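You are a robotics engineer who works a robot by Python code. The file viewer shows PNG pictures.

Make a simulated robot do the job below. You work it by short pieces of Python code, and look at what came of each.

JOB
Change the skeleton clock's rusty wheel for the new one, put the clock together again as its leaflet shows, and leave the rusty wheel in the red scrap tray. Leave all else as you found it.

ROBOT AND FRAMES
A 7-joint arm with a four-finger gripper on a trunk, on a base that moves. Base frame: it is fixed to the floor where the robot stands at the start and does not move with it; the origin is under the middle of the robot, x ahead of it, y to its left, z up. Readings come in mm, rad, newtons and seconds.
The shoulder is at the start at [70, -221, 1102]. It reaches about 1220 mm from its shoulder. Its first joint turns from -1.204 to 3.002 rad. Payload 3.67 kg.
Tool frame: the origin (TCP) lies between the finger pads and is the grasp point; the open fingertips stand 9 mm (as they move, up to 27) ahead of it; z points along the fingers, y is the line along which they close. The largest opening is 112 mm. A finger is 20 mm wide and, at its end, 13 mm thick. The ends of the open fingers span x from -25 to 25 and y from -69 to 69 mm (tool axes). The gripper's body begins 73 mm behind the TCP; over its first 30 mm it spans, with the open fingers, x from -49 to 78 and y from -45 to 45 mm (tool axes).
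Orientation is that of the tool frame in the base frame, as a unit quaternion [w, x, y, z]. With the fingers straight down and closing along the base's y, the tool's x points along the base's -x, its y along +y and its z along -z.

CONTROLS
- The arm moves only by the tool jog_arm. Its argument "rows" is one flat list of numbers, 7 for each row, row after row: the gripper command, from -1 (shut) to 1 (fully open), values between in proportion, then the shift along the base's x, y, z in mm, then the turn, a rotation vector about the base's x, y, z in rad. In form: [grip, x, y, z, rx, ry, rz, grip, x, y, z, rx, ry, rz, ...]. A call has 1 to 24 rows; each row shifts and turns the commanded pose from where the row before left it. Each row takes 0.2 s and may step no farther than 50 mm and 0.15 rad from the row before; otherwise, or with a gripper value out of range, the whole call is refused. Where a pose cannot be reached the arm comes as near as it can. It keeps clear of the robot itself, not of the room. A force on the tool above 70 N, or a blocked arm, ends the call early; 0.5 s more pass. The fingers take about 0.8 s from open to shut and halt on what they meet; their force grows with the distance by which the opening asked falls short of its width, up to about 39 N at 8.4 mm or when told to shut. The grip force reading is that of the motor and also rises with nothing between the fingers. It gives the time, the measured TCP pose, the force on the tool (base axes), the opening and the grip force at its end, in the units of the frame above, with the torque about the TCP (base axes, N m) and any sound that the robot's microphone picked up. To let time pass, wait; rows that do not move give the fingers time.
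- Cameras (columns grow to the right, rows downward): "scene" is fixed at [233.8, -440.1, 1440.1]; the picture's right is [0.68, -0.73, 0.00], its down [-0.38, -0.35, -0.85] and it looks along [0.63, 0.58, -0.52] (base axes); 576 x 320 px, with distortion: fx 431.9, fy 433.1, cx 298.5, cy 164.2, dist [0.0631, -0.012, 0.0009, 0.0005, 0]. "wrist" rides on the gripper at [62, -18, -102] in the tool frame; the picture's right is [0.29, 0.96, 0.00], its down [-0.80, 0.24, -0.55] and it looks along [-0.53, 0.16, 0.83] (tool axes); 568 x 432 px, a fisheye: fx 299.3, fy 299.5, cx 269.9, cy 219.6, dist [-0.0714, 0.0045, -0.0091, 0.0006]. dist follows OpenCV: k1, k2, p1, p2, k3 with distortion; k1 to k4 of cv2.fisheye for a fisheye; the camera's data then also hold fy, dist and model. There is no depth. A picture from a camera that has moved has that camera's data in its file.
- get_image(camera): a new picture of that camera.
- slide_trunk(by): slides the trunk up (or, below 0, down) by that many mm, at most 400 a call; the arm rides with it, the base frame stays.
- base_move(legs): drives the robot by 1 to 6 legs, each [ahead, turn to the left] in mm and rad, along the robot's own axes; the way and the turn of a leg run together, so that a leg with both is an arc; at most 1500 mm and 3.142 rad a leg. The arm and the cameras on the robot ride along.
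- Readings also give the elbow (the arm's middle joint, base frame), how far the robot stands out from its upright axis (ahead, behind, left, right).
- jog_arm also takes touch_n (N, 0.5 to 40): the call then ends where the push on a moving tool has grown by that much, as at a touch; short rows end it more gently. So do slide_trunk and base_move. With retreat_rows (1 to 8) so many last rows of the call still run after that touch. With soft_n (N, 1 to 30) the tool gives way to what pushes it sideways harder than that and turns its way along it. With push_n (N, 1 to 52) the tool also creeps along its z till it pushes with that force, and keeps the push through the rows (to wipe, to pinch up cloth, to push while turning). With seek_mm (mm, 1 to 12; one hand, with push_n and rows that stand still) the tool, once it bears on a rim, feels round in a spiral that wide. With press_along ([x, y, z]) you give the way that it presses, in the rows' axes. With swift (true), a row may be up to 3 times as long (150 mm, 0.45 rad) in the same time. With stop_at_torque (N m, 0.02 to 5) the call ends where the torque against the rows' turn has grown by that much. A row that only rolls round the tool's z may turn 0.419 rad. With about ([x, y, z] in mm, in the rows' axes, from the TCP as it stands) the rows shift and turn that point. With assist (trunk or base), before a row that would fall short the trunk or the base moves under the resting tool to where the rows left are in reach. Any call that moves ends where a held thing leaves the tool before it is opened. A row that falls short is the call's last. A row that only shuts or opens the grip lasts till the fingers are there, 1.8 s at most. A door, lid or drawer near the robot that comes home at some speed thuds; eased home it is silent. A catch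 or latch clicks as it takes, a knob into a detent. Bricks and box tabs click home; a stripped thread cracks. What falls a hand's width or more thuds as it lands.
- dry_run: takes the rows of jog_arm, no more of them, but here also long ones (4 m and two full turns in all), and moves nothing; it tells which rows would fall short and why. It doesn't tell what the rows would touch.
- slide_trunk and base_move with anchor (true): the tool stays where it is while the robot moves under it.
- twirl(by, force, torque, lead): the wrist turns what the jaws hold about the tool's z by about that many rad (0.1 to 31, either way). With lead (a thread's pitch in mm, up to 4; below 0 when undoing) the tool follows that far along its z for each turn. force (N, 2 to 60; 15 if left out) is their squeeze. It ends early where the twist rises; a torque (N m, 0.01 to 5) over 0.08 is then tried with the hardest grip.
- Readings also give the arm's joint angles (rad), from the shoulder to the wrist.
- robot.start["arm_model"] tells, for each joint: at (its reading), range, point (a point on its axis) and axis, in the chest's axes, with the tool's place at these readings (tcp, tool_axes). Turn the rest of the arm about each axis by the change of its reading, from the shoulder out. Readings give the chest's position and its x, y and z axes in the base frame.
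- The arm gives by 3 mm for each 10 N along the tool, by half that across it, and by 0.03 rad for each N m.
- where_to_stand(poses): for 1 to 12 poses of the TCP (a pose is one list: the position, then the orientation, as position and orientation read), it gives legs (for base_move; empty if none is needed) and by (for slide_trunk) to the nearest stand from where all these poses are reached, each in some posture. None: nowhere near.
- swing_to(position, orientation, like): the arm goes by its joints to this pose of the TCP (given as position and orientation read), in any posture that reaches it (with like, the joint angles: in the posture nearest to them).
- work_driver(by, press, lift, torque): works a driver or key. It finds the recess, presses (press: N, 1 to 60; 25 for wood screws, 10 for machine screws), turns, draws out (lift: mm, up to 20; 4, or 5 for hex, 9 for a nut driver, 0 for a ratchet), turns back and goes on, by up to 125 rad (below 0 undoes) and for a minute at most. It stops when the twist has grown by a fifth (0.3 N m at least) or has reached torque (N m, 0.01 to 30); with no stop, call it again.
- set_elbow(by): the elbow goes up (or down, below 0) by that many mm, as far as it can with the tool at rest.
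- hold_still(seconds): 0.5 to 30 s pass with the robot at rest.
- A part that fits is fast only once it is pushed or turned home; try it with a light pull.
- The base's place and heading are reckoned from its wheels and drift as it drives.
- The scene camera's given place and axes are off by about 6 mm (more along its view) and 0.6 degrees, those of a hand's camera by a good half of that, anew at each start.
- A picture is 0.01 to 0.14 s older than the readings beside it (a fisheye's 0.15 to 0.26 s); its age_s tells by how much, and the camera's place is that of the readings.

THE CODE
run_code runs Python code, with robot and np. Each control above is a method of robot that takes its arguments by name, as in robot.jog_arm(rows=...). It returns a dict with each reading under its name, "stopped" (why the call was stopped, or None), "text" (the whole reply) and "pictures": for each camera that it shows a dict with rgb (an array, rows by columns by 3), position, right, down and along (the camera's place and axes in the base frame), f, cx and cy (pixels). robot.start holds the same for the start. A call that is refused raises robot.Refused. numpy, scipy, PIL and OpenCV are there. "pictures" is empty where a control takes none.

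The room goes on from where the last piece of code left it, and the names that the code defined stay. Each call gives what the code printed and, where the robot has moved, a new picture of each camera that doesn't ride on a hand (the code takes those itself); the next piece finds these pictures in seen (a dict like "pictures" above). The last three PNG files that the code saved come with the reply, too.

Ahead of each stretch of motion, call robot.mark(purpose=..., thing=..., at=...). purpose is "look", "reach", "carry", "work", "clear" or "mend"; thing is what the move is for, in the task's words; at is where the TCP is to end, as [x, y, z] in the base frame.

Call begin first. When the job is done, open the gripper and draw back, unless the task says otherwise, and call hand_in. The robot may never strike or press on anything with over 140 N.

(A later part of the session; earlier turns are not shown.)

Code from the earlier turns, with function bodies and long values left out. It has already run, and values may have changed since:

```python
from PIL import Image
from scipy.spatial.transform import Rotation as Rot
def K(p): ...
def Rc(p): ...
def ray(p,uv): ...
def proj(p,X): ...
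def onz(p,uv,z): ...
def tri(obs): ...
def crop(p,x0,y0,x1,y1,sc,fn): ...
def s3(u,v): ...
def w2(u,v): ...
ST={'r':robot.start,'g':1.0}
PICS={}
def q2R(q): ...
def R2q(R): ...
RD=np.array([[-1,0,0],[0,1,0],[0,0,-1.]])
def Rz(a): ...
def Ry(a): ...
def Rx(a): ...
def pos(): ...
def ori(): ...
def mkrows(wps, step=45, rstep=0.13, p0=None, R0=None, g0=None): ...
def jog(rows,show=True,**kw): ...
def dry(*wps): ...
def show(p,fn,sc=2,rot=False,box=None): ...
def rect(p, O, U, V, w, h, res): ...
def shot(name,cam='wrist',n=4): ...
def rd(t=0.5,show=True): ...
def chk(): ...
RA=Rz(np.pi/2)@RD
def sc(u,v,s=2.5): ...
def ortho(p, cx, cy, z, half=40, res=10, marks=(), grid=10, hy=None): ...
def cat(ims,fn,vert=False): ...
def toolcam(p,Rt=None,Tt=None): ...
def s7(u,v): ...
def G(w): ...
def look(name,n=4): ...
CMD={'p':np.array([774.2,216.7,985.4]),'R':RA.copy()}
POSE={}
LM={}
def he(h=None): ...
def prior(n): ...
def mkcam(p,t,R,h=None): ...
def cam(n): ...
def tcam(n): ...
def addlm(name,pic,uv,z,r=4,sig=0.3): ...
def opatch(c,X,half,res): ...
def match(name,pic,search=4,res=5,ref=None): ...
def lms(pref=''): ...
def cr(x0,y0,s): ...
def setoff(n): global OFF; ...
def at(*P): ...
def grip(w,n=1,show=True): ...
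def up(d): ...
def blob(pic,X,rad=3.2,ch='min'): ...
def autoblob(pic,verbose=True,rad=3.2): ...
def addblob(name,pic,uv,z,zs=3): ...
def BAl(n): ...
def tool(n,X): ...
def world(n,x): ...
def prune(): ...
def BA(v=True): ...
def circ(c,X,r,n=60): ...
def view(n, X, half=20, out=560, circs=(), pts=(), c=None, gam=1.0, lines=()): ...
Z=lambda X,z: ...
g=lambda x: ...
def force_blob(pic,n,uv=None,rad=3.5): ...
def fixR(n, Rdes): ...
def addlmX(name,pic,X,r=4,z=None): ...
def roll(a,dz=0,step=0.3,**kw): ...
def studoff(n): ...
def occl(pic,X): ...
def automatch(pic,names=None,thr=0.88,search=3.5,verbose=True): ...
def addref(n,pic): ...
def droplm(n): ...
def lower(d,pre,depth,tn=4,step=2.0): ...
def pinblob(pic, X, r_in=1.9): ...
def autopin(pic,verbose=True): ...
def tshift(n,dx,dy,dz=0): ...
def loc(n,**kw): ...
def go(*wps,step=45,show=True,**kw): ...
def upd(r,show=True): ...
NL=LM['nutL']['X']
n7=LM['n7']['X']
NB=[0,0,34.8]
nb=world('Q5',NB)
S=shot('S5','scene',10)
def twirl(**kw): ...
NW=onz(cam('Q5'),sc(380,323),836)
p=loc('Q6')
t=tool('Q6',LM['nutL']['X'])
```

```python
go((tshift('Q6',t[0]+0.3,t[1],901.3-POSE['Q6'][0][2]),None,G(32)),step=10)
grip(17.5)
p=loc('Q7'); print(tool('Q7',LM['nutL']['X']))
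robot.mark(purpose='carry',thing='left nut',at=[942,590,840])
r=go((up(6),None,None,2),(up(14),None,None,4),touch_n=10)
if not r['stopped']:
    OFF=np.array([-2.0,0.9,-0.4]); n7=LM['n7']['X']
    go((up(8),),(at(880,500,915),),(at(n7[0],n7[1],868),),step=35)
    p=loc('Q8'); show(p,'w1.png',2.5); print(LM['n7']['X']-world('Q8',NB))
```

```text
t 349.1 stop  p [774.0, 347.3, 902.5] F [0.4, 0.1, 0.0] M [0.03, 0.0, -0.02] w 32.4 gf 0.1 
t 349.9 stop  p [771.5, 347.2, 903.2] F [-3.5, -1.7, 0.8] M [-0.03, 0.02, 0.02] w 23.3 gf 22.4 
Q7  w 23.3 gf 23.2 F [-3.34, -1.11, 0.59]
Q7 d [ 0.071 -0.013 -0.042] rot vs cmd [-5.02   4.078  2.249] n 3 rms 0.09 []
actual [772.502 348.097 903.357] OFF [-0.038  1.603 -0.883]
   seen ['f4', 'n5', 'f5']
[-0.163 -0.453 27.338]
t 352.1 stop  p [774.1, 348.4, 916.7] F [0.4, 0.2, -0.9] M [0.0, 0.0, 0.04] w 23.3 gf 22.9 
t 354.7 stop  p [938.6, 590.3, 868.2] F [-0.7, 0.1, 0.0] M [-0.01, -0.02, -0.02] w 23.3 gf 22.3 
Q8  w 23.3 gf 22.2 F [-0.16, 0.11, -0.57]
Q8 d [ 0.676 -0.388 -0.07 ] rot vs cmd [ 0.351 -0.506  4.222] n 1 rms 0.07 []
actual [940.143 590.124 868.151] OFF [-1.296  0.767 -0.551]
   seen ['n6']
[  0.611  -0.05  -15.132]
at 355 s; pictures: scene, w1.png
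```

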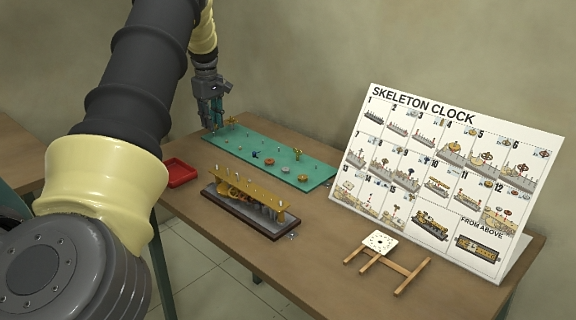

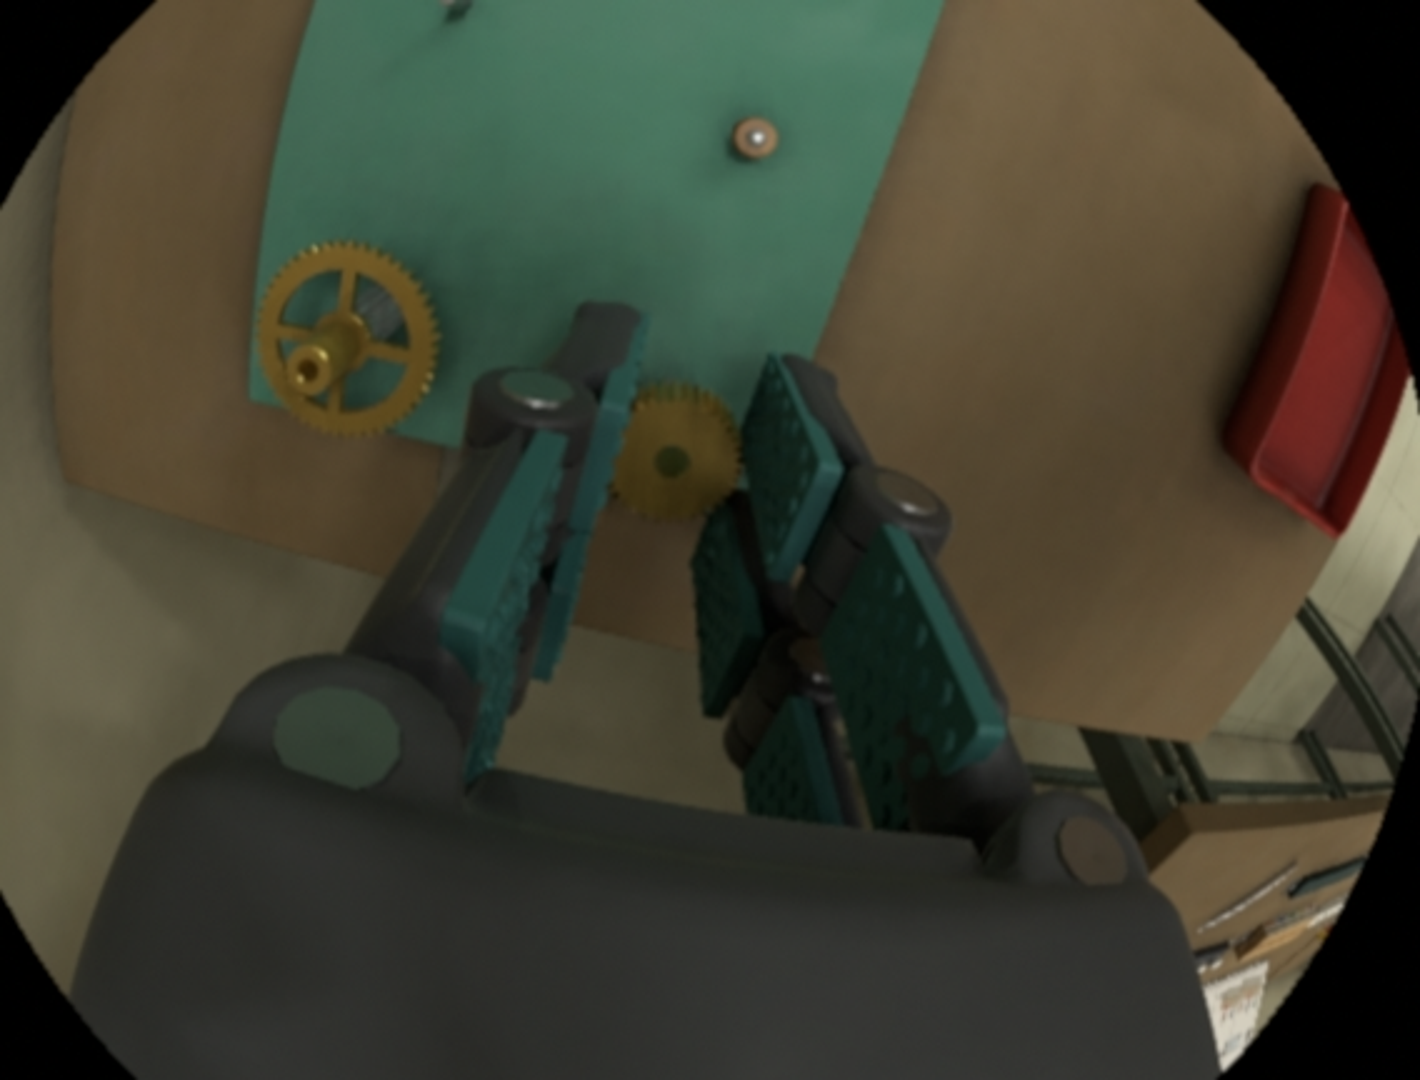

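```python
addlm('matFL','Q5',sc(277,385),805,4)
addlm('nwTop','Q5',sc(346,351),850,5)
addlm('nwA','Q5',sc(384,262),834,6);addlm('nwB','Q5',sc(440,338),834,6)
addlm('n6c','Q5',sc(760,141),812,7)
automatch('Q8'); BAl('Q8'); setoff('Q8'); lms('nw')
NB=[0,0,35]
LM['n7']['on']=False
d=LM['n7']['X']-world('Q8',NB); print(d)
go((CMD['p']+d+[0,0,2.5],),step=7)
p=loc('Q9'); d=LM['n7']['X']-world('Q9',NB); print(d)
r=lower(d*[0.7,0.7,1],1.0,15,tn=5)
p=loc('Q10'); print(world('Q10',NB),LM['n7']['X']); show(p,'w1.png',5,box=(170,60,370,260))
```

```text
Q8 matFL 0.99 [0.4 0.2]; nwTop 0.92 [0.4 0.2]; nwA 0.98 [0.5 0.2]; nwB 0.95 [0.3 0.2]; n6c 0.99 [ 0.  -0.1]
HE [-0.519  0.211 -0.374] [-0.612 -3.49  -0.05 ] EXT {36.4: 27.5, 112.2: 9.8, 24.5: 27.5, 69.9: 23.6}
Q8 d [ 0.612 -0.368 -0.374] rot vs cmd [ 0.481 -0.488  4.297] n 6 rms 0.06 []
actual [940.079 590.144 867.848] OFF [-1.232  0.747 -0.248]
nwTop [1011.94  587.15  850.51] 2 | nwA [1011.77  571.72  835.42] 2 | nwB [996.21 586.77 833.77] 2 | 
[  0.697   0.01  -14.684]
t 356.1 stop  p [939.8, 589.9, 854.7] F [0.3, 0.1, -0.4] M [-0.01, -0.03, 0.0] w 23.3 gf 22.4 
Q9  w 23.3 gf 22.2 F [0.09, -0.05, -0.49]
Q9 d [ 0.569 -0.31   0.007] rot vs cmd [ 0.598 -0.208  4.148] n 6 rms 0.05 []
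actual [940.912 590.264 855.39 ] OFF [-1.368  0.637  0.026]
   seen ['matFL', 'nwTop', 'nwA', 'nwB', 'n6c', 'n6']
[-0.19  -0.08  -2.221]
t 359.1 stop stopped in row 9: the force on the tool changed by as much as was aske p [940.8, 590.0, 840.6] F [-1.0, 0.7, 1.0] M [-0.02, -0.03, 0.01] w 23.3 gf 22.1 
Q10  w 23.3 gf 22.6 F [-0.72, 1.58, 1.19]
Q10 d [-0.042  0.201  0.263] rot vs cmd [ 3.133  0.259 -0.131] n 6 rms 0.16 []
actual [941.173 590.234 840.935] OFF [-0.373 -0.234 -0.335]
   seen ['matFL', 'nwTop', 'nwA', 'nwB', 'n6c', 'n6']
[941.164 590.344 805.935] [940.736 590.167 818.19 ]
at 360 s; pictures: scene, w1.png
```

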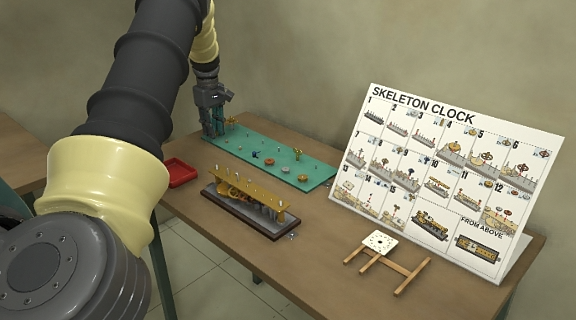

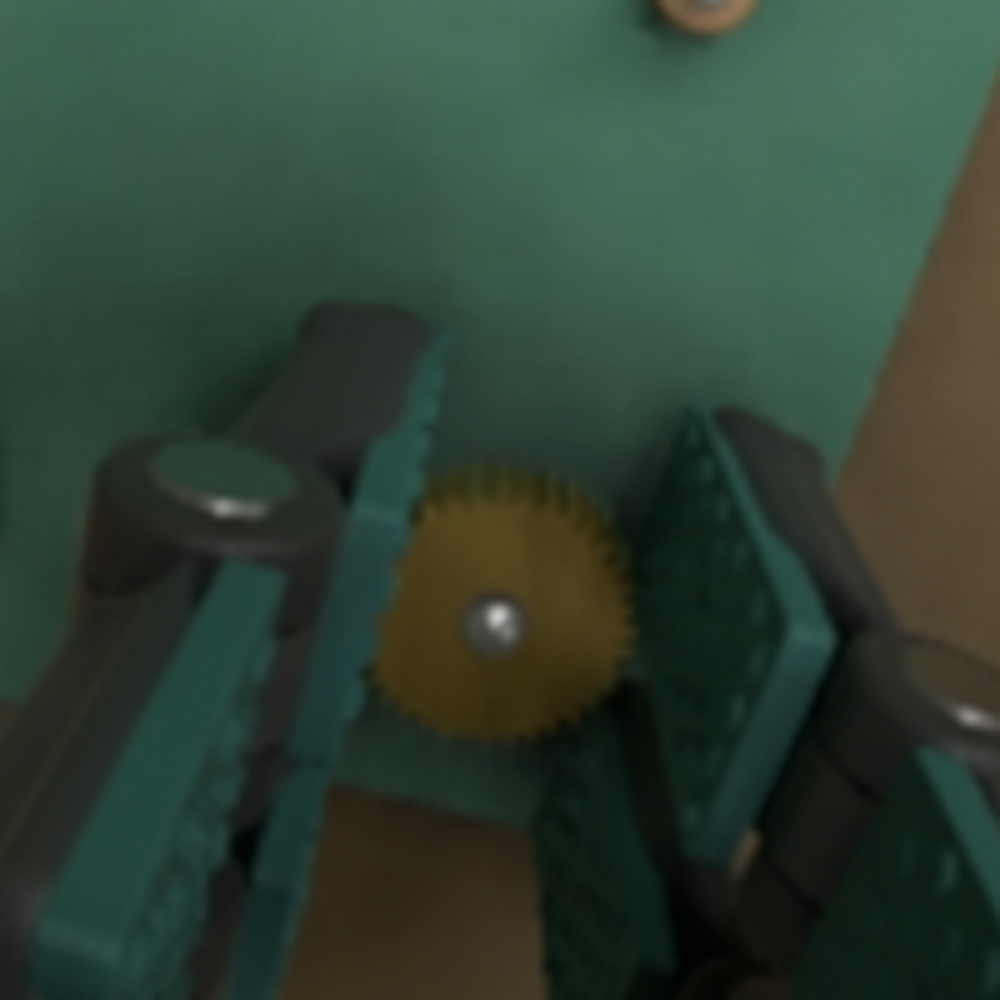

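```python
robot.mark(purpose='clear',thing='left nut',at=[941,590,865])
grip(36)
p=loc('Q11')
robot.mark(purpose='reach',thing='top plate',at=[773,235,887])
RC=Rz(np.pi/2+0.0045)@RD
go((up(24),None,None,25),(at(880,480,920),None,G(52)),(at(773.4,235,920),RC),step=42)
p=loc('P1'); show(p,'w1.png',2.5)
cat([ortho(cam('P1'),773,235,863.3,28,6.5,hy=135)],'w2.png')
```

```text
t 360.1 stop  p [940.8, 589.5, 840.5] F [0.3, -0.2, 1.1] M [-0.01, 0.03, -0.01] w 36.1 gf 0.0 
Q11  w 36.1 gf 0.0 F [-0.61, -0.26, 0.21]
Q11 d [ 0.242 -0.011  0.026] rot vs cmd [ 3.565  0.105 -0.199] n 6 rms 0.09 []
actual [941.594 589.772 840.497] OFF [-0.794  0.228  0.103]
   seen ['matFL', 'nwTop', 'nwA', 'nwB', 'n6c', 'n6']
t 363.5 stop  p [772.8, 233.0, 920.5] F [-0.6, 0.3, -0.2] M [0.03, 0.0, 0.0] w 51.2 gf 0.0 
P1  w 51.2 gf 0.0 F [0.27, 0.26, -0.41]
P1 d [ 0.117 -0.661  0.501] rot vs cmd [ 3.516  0.572 -2.231] n 8 rms 0.14 []
actual [773.842 232.742 920.969] OFF [-1.237  2.487 -0.866]
   seen ['plNL', 'f3', 'f4', 'pin6', 'pin8', 'pin9', 'pin7', 'n1b']
at 364 s; pictures: scene, w1.png, w2.png
```

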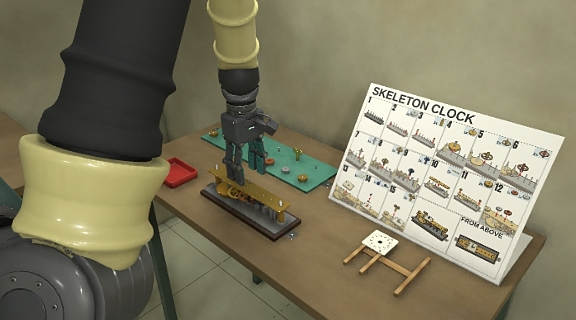

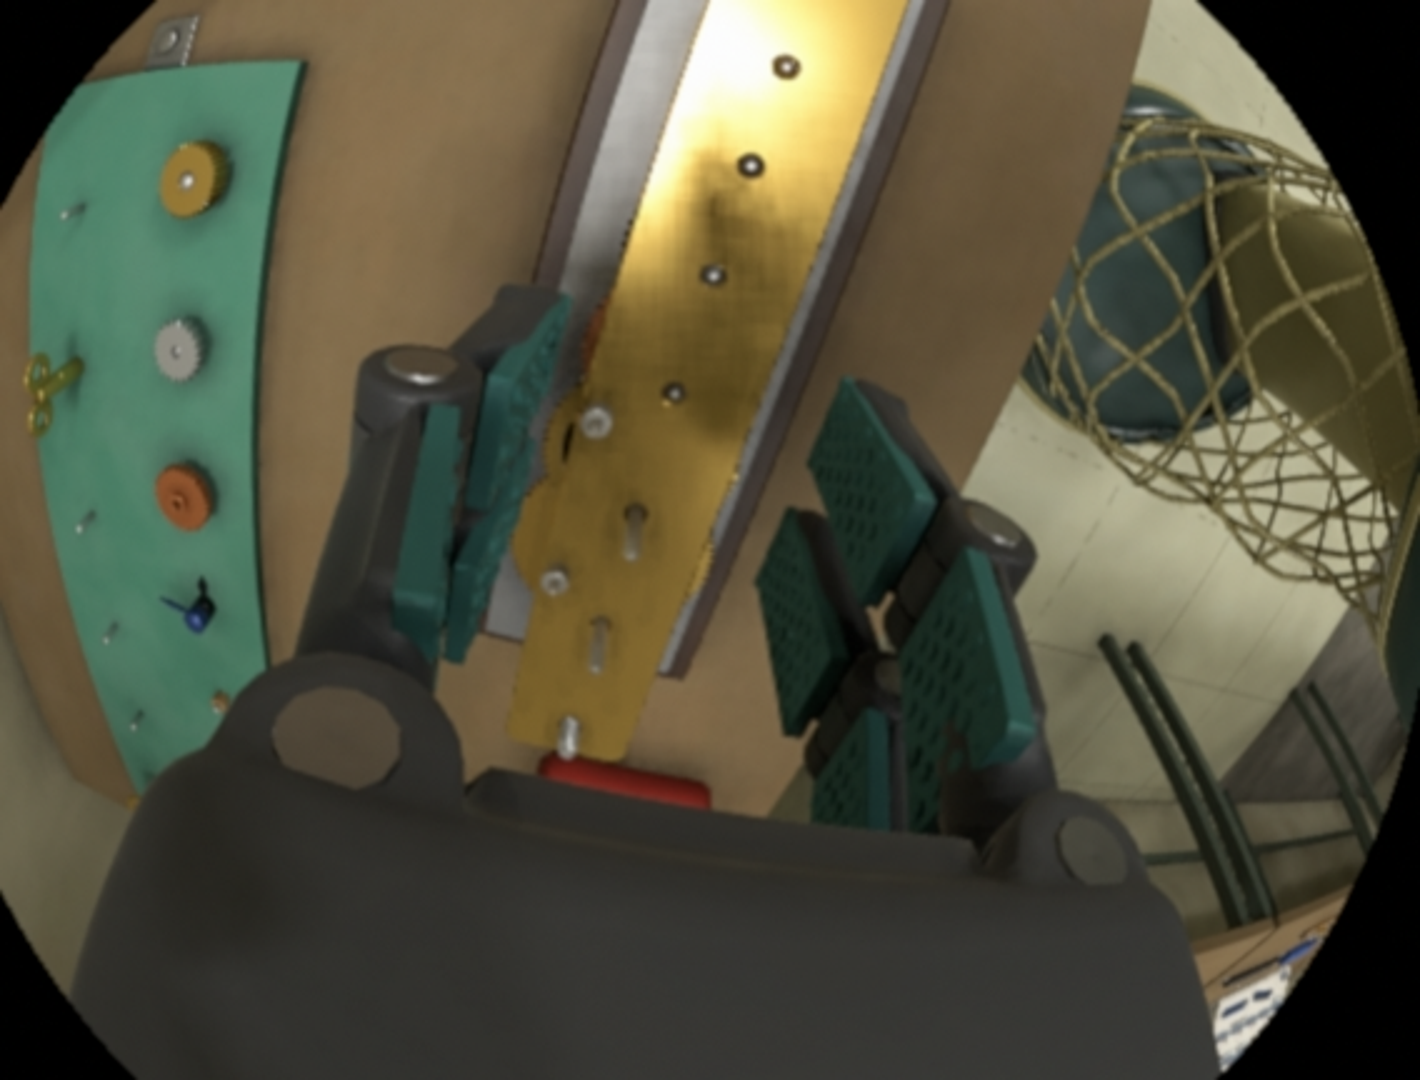

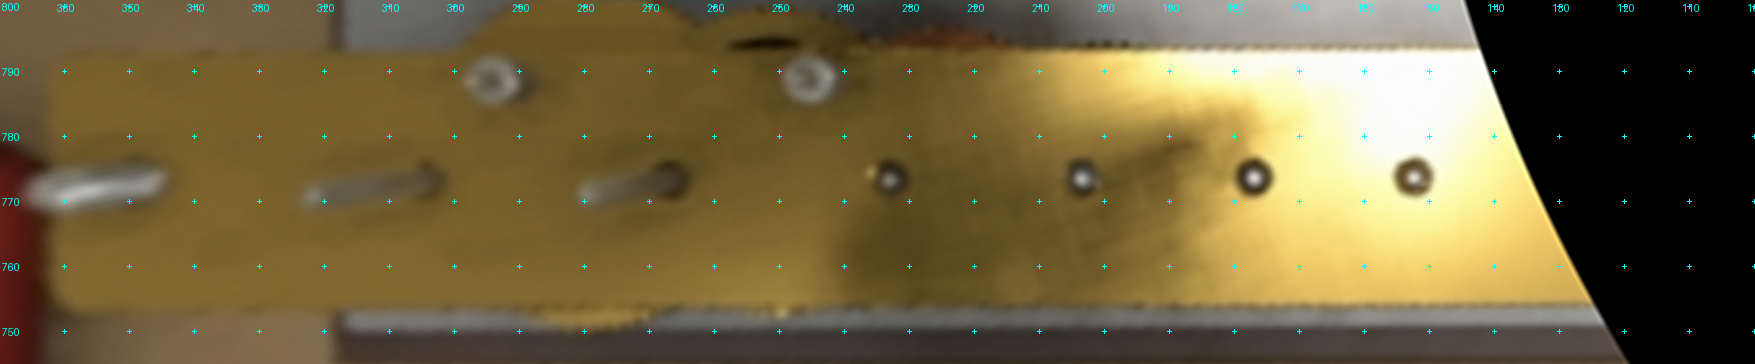

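```python
robot.mark(purpose='reach',thing='top plate',at=[773,235,887])
go((at(773.4,235.2,896),fixR('P1',RC),G(50),13),)
r=go((up(-8.5),None,None,4.3),touch_n=4)
p=loc('P2'); print([tool('P2',LM[n]['X']) for n in ['pin6','pin8','pin9','pin7']],tool('P2',LM['nutL']['X']),tool('P2',LM['nutR']['X']))
print(Rot.from_matrix(POSE['P2'][1]@RC.T).as_rotvec()*1000)
```

```text
t 364.8 stop  p [772.0, 236.4, 895.7] F [-0.5, 1.0, 0.3] M [0.0, 0.03, 0.0] w 50.3 gf 0.0 
t 365.6 stop  p [770.8, 237.6, 885.6] F [0.2, 0.4, 0.2] M [0.05, -0.04, 0.02] w 50.3 gf 0.0 
P2  w 50.3 gf 0.0 F [0.53, 0.07, -0.11]
P2 d [0.633 0.117 0.565] rot vs cmd [-3.961  1.985 -4.447] n 6 rms 0.15 []
actual [772.328 237.613 886.429] OFF [-0.164  0.074  0.204]
   seen ['f3', 'pin6', 'pin8', 'pin9', 'pin7', 'n1b']
[array([ 4.647, -1.048, 22.682]), array([34.045, -1.146, 22.894]), array([60.508, -1.229, 23.05 ]), array([84.95 , -1.265, 23.152])] [-110.581   -0.723    9.609] [115.581  -1.441  10.865]
[-7.476  1.426 -2.211]
at 366 s; pictures: scene
```

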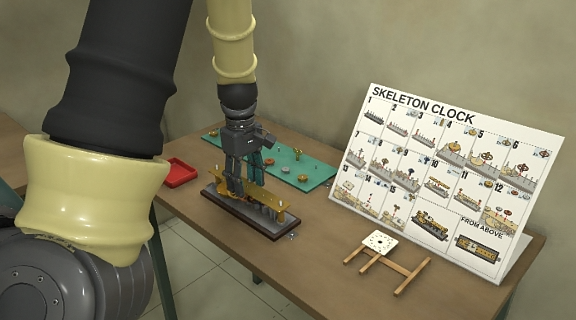

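```python
go((tshift('P2',1.5,-1.0,0.5),Rz(0.002)@CMD['R'],G(45)))
grip(33)
p=loc('P3'); print([tool('P3',LM[n]['X']) for n in ['pin6','pin7']])
robot.mark(purpose='carry',thing='top plate',at=[805,-135,837])
r=go((up(6),None,None,2),touch_n=12)
p=look('P4'); show(p,'w1.png',2.5); print(ST['r']['moment'])
```

```text
t 366.8 stop  p [772.0, 236.2, 887.1] F [0.2, 0.3, 1.4] M [0.03, -0.01, 0.02] w 45.3 gf 0.1 
t 367.6 stop  p [772.3, 235.9, 887.5] F [-1.2, 0.7, 0.5] M [-0.02, 0.08, -0.01] w 40.1 gf 31.1 
P3  w 40.1 gf 30.8 F [-1.1, 0.4, 0.77]
P3 d [ 1.013  0.365 -0.4  ] rot vs cmd [-4.15   4.155 -3.841] n 6 rms 0.16 []
actual [773.724 236.259 887.404] OFF [-0.557 -0.07  -0.27 ]
   seen ['f3', 'pin6', 'pin8', 'pin9', 'pin7', 'n1b']
[array([ 3.297,  0.335, 23.642]), array([83.61 ,  0.323, 24.137])]
t 369.0 stop  p [774.0, 235.2, 891.8] F [-1.6, 0.4, -2.2] M [0.06, 0.03, 0.06] w 40.1 gf 30.9 
P4 read [774.  235.2 891.8] cam [774.068 236.079 893.972] cmd [773.167 236.189 893.134] w 40.1 gf 30.8 F [-1.34, -0.02, -2.62] dR [-0.005  0.003 -0.003] [-0.001  0.005 -0.003]
[-0.01, 0.04, 0.06]
at 370 s; pictures: scene, w1.png
```

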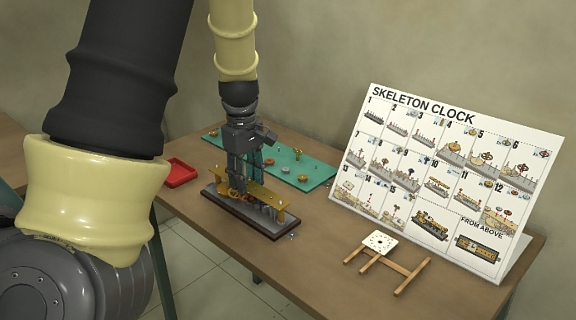

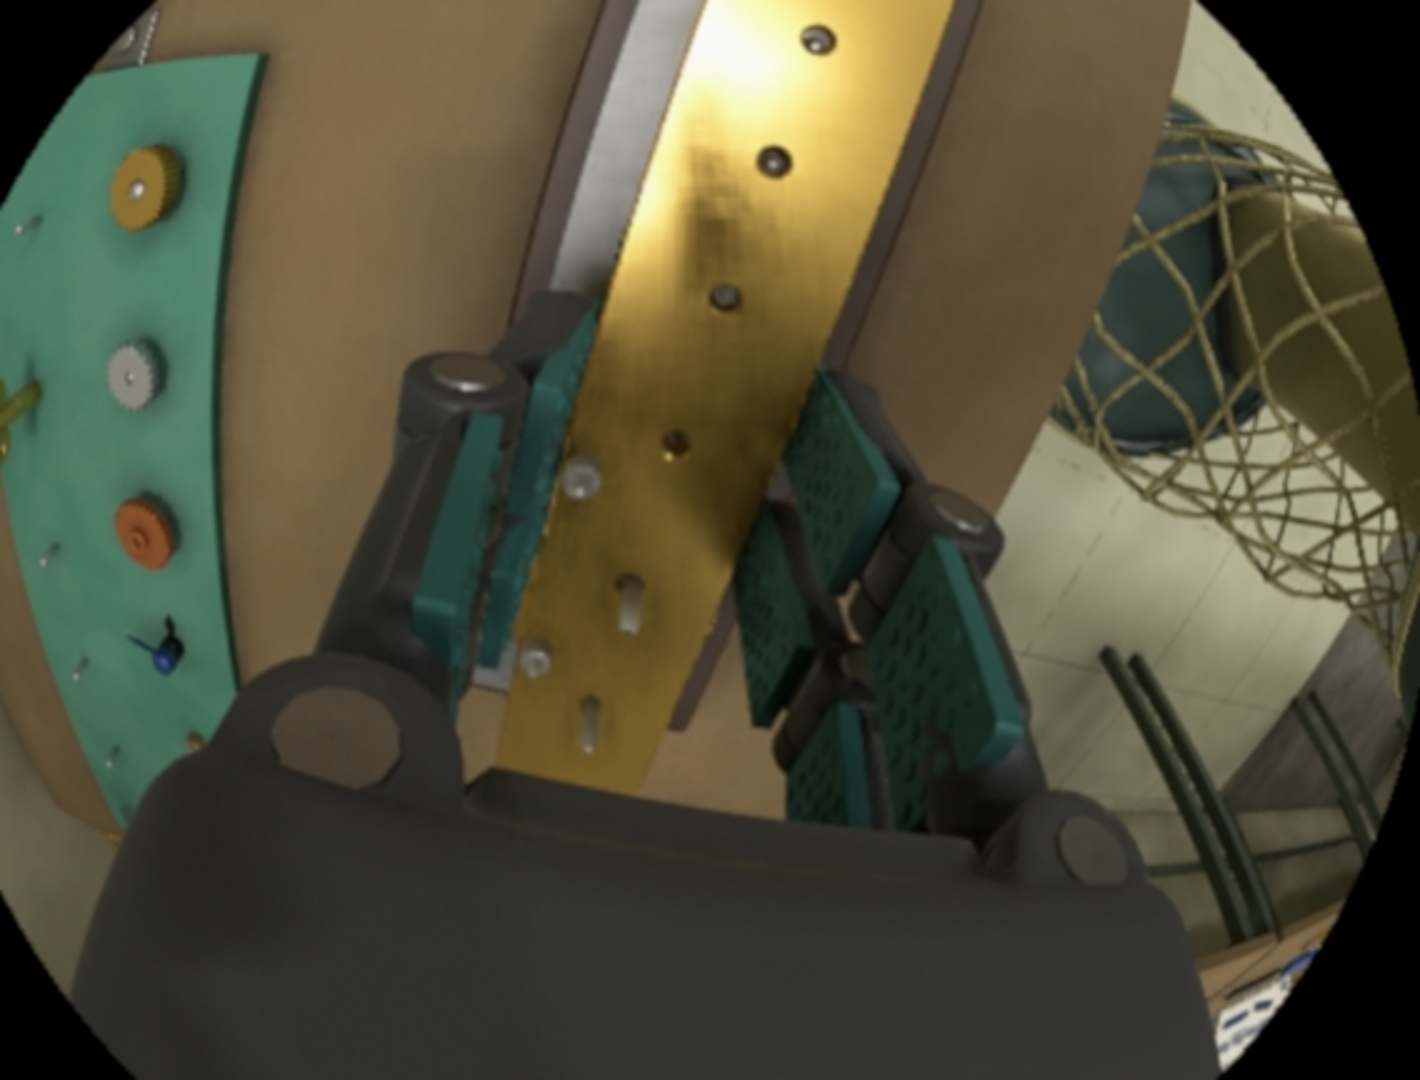

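```python
for n in ['pin6','pin7','pin8','pin9']: LM[n]['on']=False
r=go((CMD['p']+[-0.4,0,10],None,None,3.5),(CMD['p']+[-0.4,0,27],None,None,4.5),touch_n=12)
p=loc('P5')
if not r['stopped']:
    OFF=np.array([0,0,0.])
    go((up(8),),(at(800,20,925),),(at(806,-135,868),),step=30)
    p=look('P6'); show(p,'w1.png',2.5); show(PICS['P5'],'w2.png',2.5)
```

```text
t 371.4 stop  p [772.9, 237.4, 919.9] F [-0.5, 0.2, -3.0] M [0.0, -0.02, -0.01] w 40.1 gf 30.5 
P5  w 40.1 gf 30.9 F [-0.03, -0.28, -3.38]
P5 d [ 0.145 -0.606 -0.159] rot vs cmd [-3.994  3.609 -4.965] n 3 rms 0.08 []
actual [773.569 236.87  920.547] OFF [-0.802 -0.681 -0.413]
   seen ['f3', 'f4', 'n1b']
t 375.5 stop  p [805.4, -132.5, 867.9] F [-0.3, 1.1, -3.5] M [-0.02, 0.04, -0.01] w 40.1 gf 30.9 
P6 read [ 805.5 -133.   867.6] cam [ 805.608 -132.229  867.917] cmd [ 806. -135.  868.] w 40.1 gf 31.1 F [0.06, -0.07, -3.41] dR [-0.004  0.005 -0.003] [-0.005  0.002 -0.003]
at 376 s; pictures: scene, w1.png, w2.png
```

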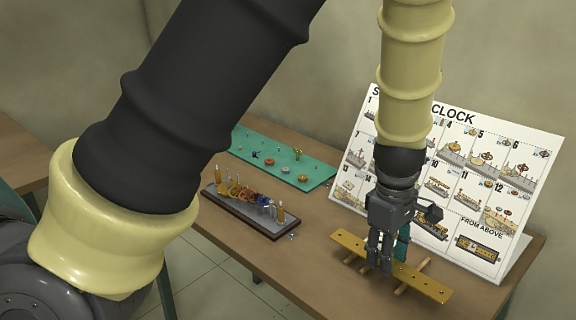

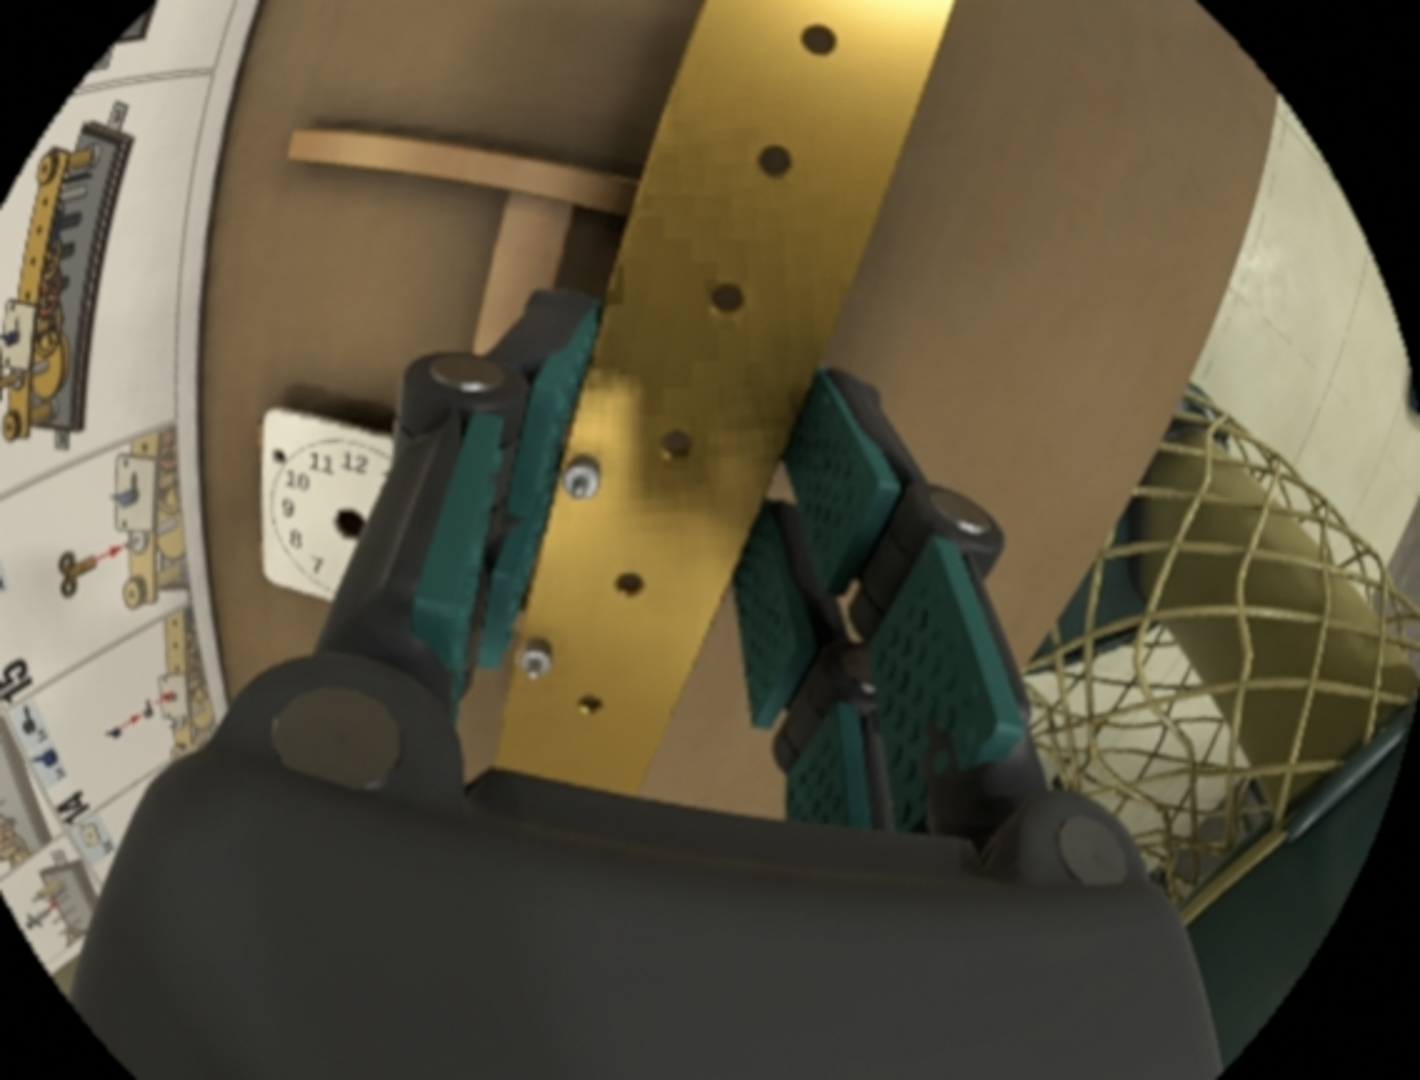

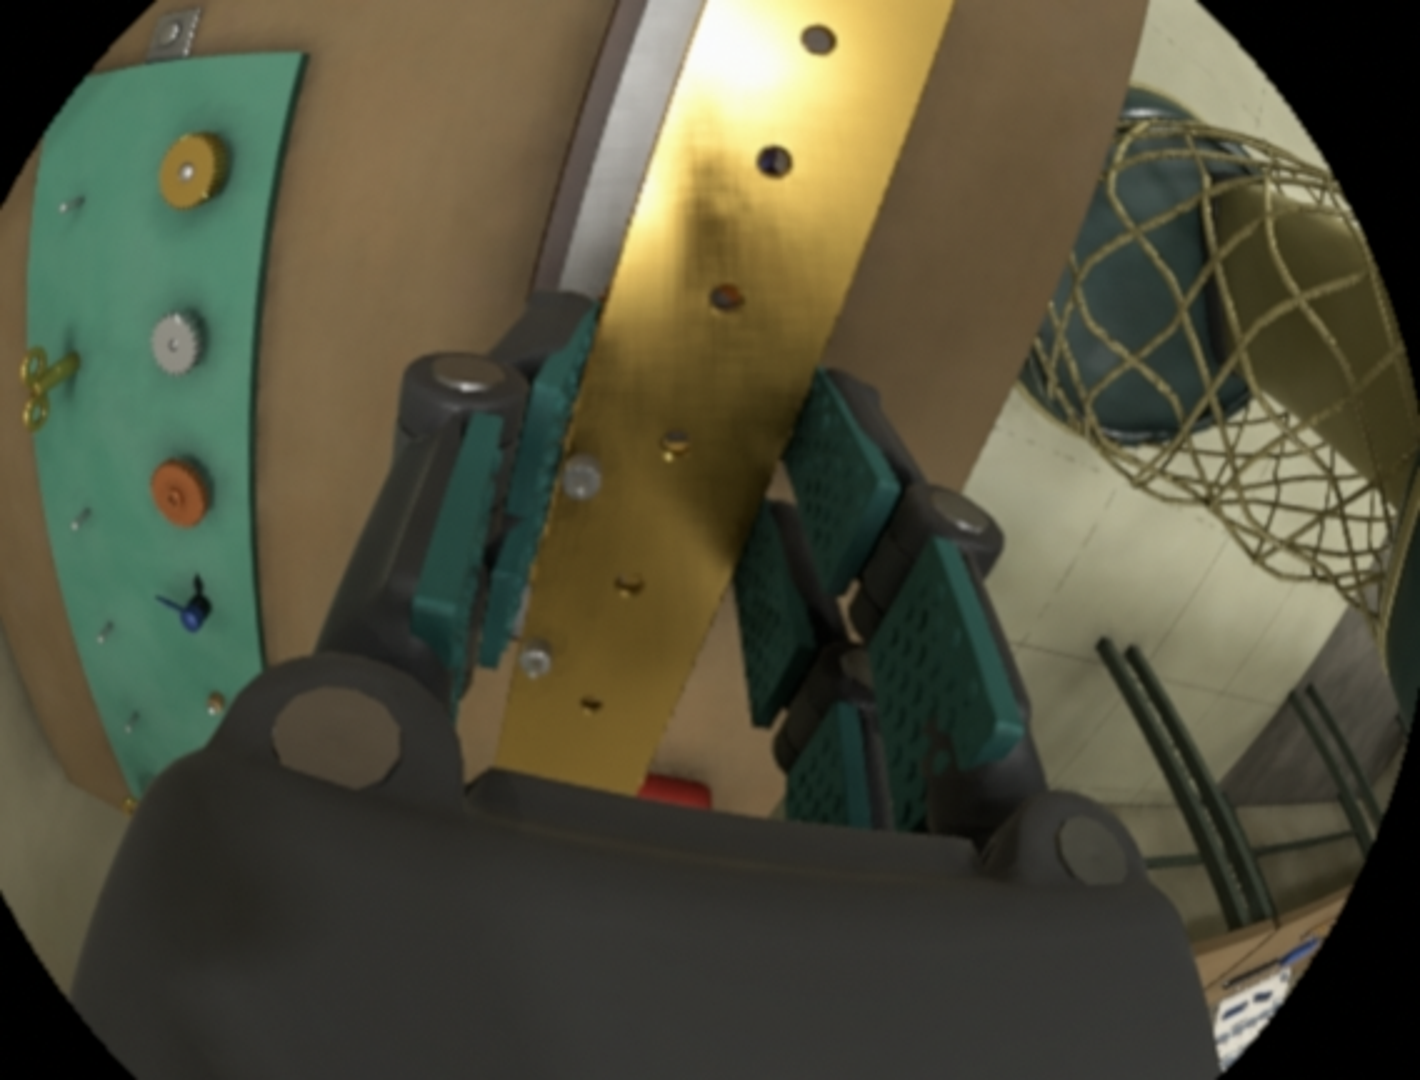

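```python
go((CMD['p']+[0,-2,-24],),step=12)
r=go((up(-11),None,None,2.2),touch_n=4.5)
p=look('P7')
robot.mark(purpose='clear',thing='top plate',at=[806,-135,865])
grip(50)
p=look('P8'); show(p,'w1.png',2.5)
```

```text
t 377.2 stop  p [805.6, -137.5, 842.2] F [-0.5, 0.3, -3.2] M [-0.03, 0.01, 0.01] w 40.1 gf 31.1 
t 378.8 stop stopped in row 5: the force on the tool changed by as much as was aske p [804.8, -136.1, 836.0] F [-0.2, 0.7, -2.5] M [-0.03, 0.02, 0.01] w 40.1 gf 30.7 
P7 read [ 804.9 -136.1  836.1] cam [ 806.24  -134.91   835.698] cmd [ 804.8 -136.1  836. ] w 40.1 gf 31.2 F [-0.19, 0.15, -3.06] dR [0. 0. 0.] [-0.    -0.002 -0.002]
t 379.9 stop  p [805.8, -135.8, 834.8] F [0.2, -0.1, -0.1] M [0.02, -0.03, 0.03] w 50.2 gf 0.2 
P8 read [ 805.7 -135.6  834.7] cam [ 807.356 -135.323  835.056] cmd [ 804.8 -136.1  836. ] w 50.2 gf 0.2 F [0.19, 0.7, -0.02] dR [0. 0. 0.] [ 0.001 -0.001 -0.002]
at 380 s; pictures: scene, w1.png
```

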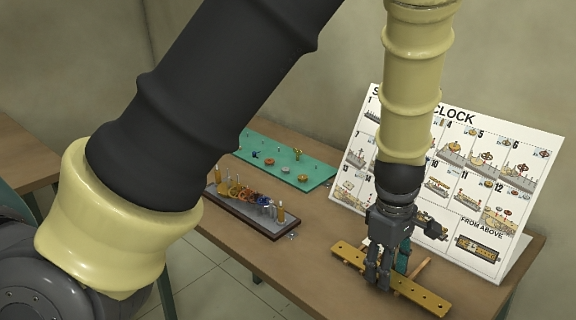

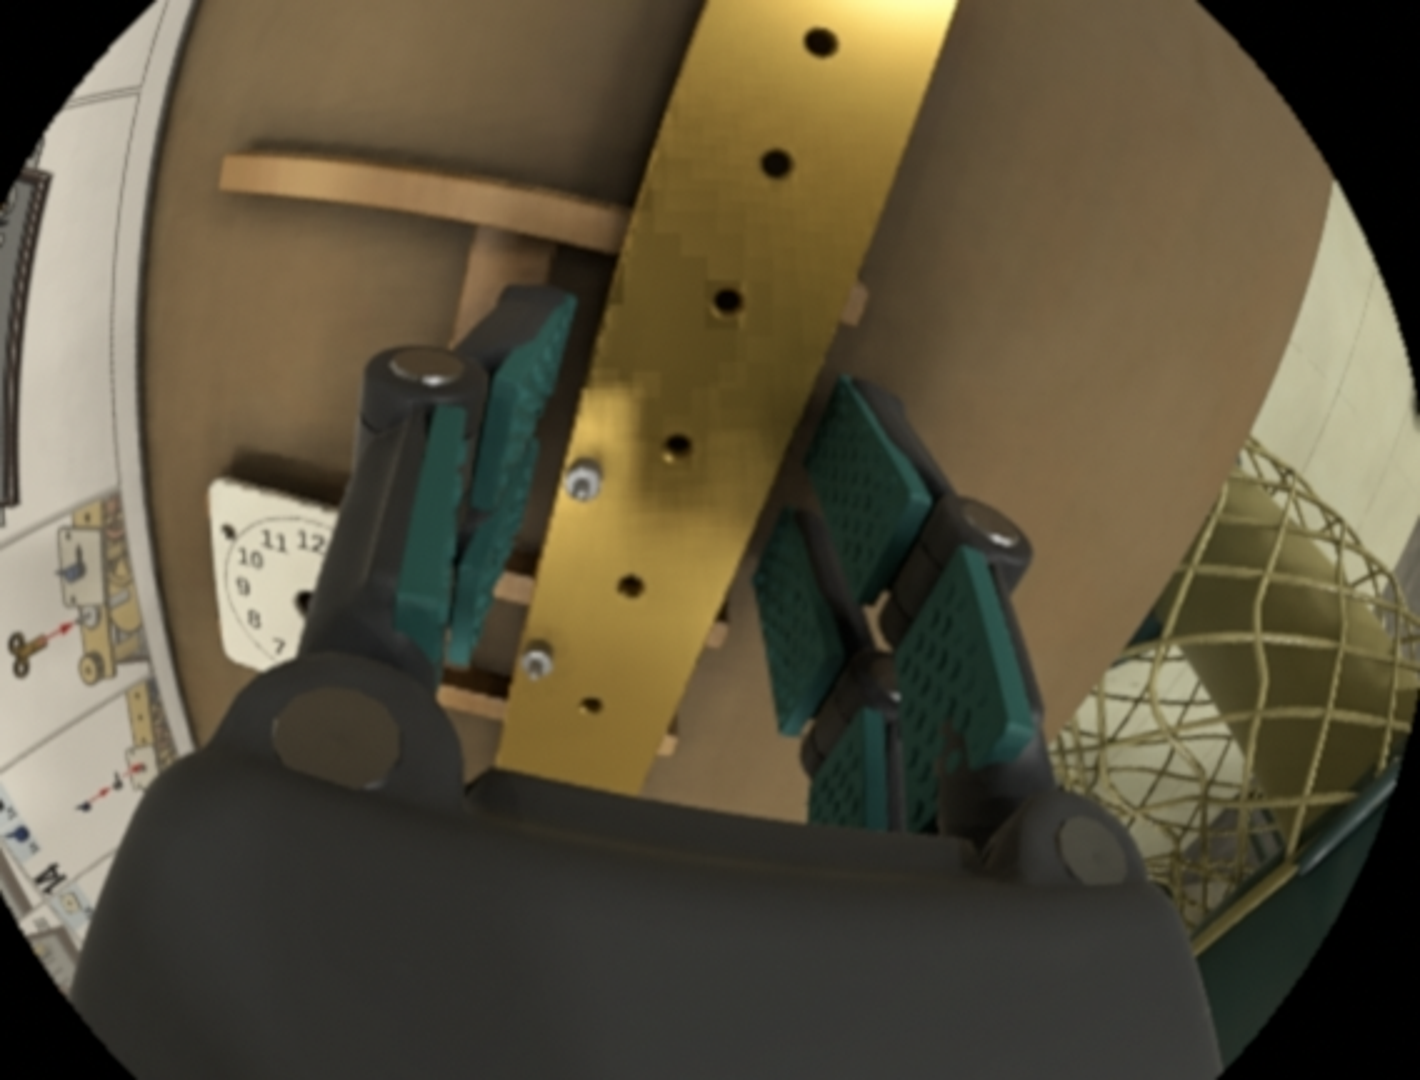

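```python
for n in ['pin6','pin7','pin8','pin9']: LM[n]['on']=True
robot.mark(purpose='reach',thing='blue escape wheel',at=[773.6,177,885])
go((up(28),None,None,28),(at(795,-30,912),),(at(785,85,918),RC),step=40)
p=loc('E0'); show(p,'w1.png',2.5)
go((at(773.6,177,918),),step=32)
p=loc('E1'); show(p,'w2.png',2.5)
S=shot('S6','scene',8); show(S,'s.png',12,box=(200,155,310,245))
```

```text
t 382.3 stop  p [786.6, 85.0, 918.6] F [-0.8, -0.2, 0.3] M [0.0, 0.0, -0.03] w 50.2 gf 0.0 
E0  w 50.2 gf 0.2 F [0.3, -0.02, 0.13]
E0 d [-0.423  0.614 -0.314] rot vs cmd [ 2.809 -0.68   2.123] n 8 rms 0.17 []
actual [787.385  85.882 918.134] OFF [-2.385 -0.882 -0.134]
   seen ['screwM', 'plFR', 'matFR', 'plNR', 'f1', 'pin8', 'pin9', 'pin7']
t 383.9 stop  p [772.3, 175.2, 916.8] F [-1.0, -0.2, -0.2] M [-0.03, 0.02, 0.02] w 50.2 gf 0.0 
E1  w 50.2 gf 0.1 F [0.22, -0.04, 0.18]
E1 d [-0.596  1.395  0.574] rot vs cmd [ 0.895 -1.484  0.737] n 12 rms 0.17 []
actual [772.085 176.022 916.967] OFF [-0.87   0.096  0.899]
   seen ['matNR', 'screwM', 'screwC', 'plFR', 'plNR', 'f3', 'f1', 'pin6', 'pin8', 'pin9', 'pin7', 'n1b']
at 384 s; pictures: scene, w1.png, w2.png, s.png
```

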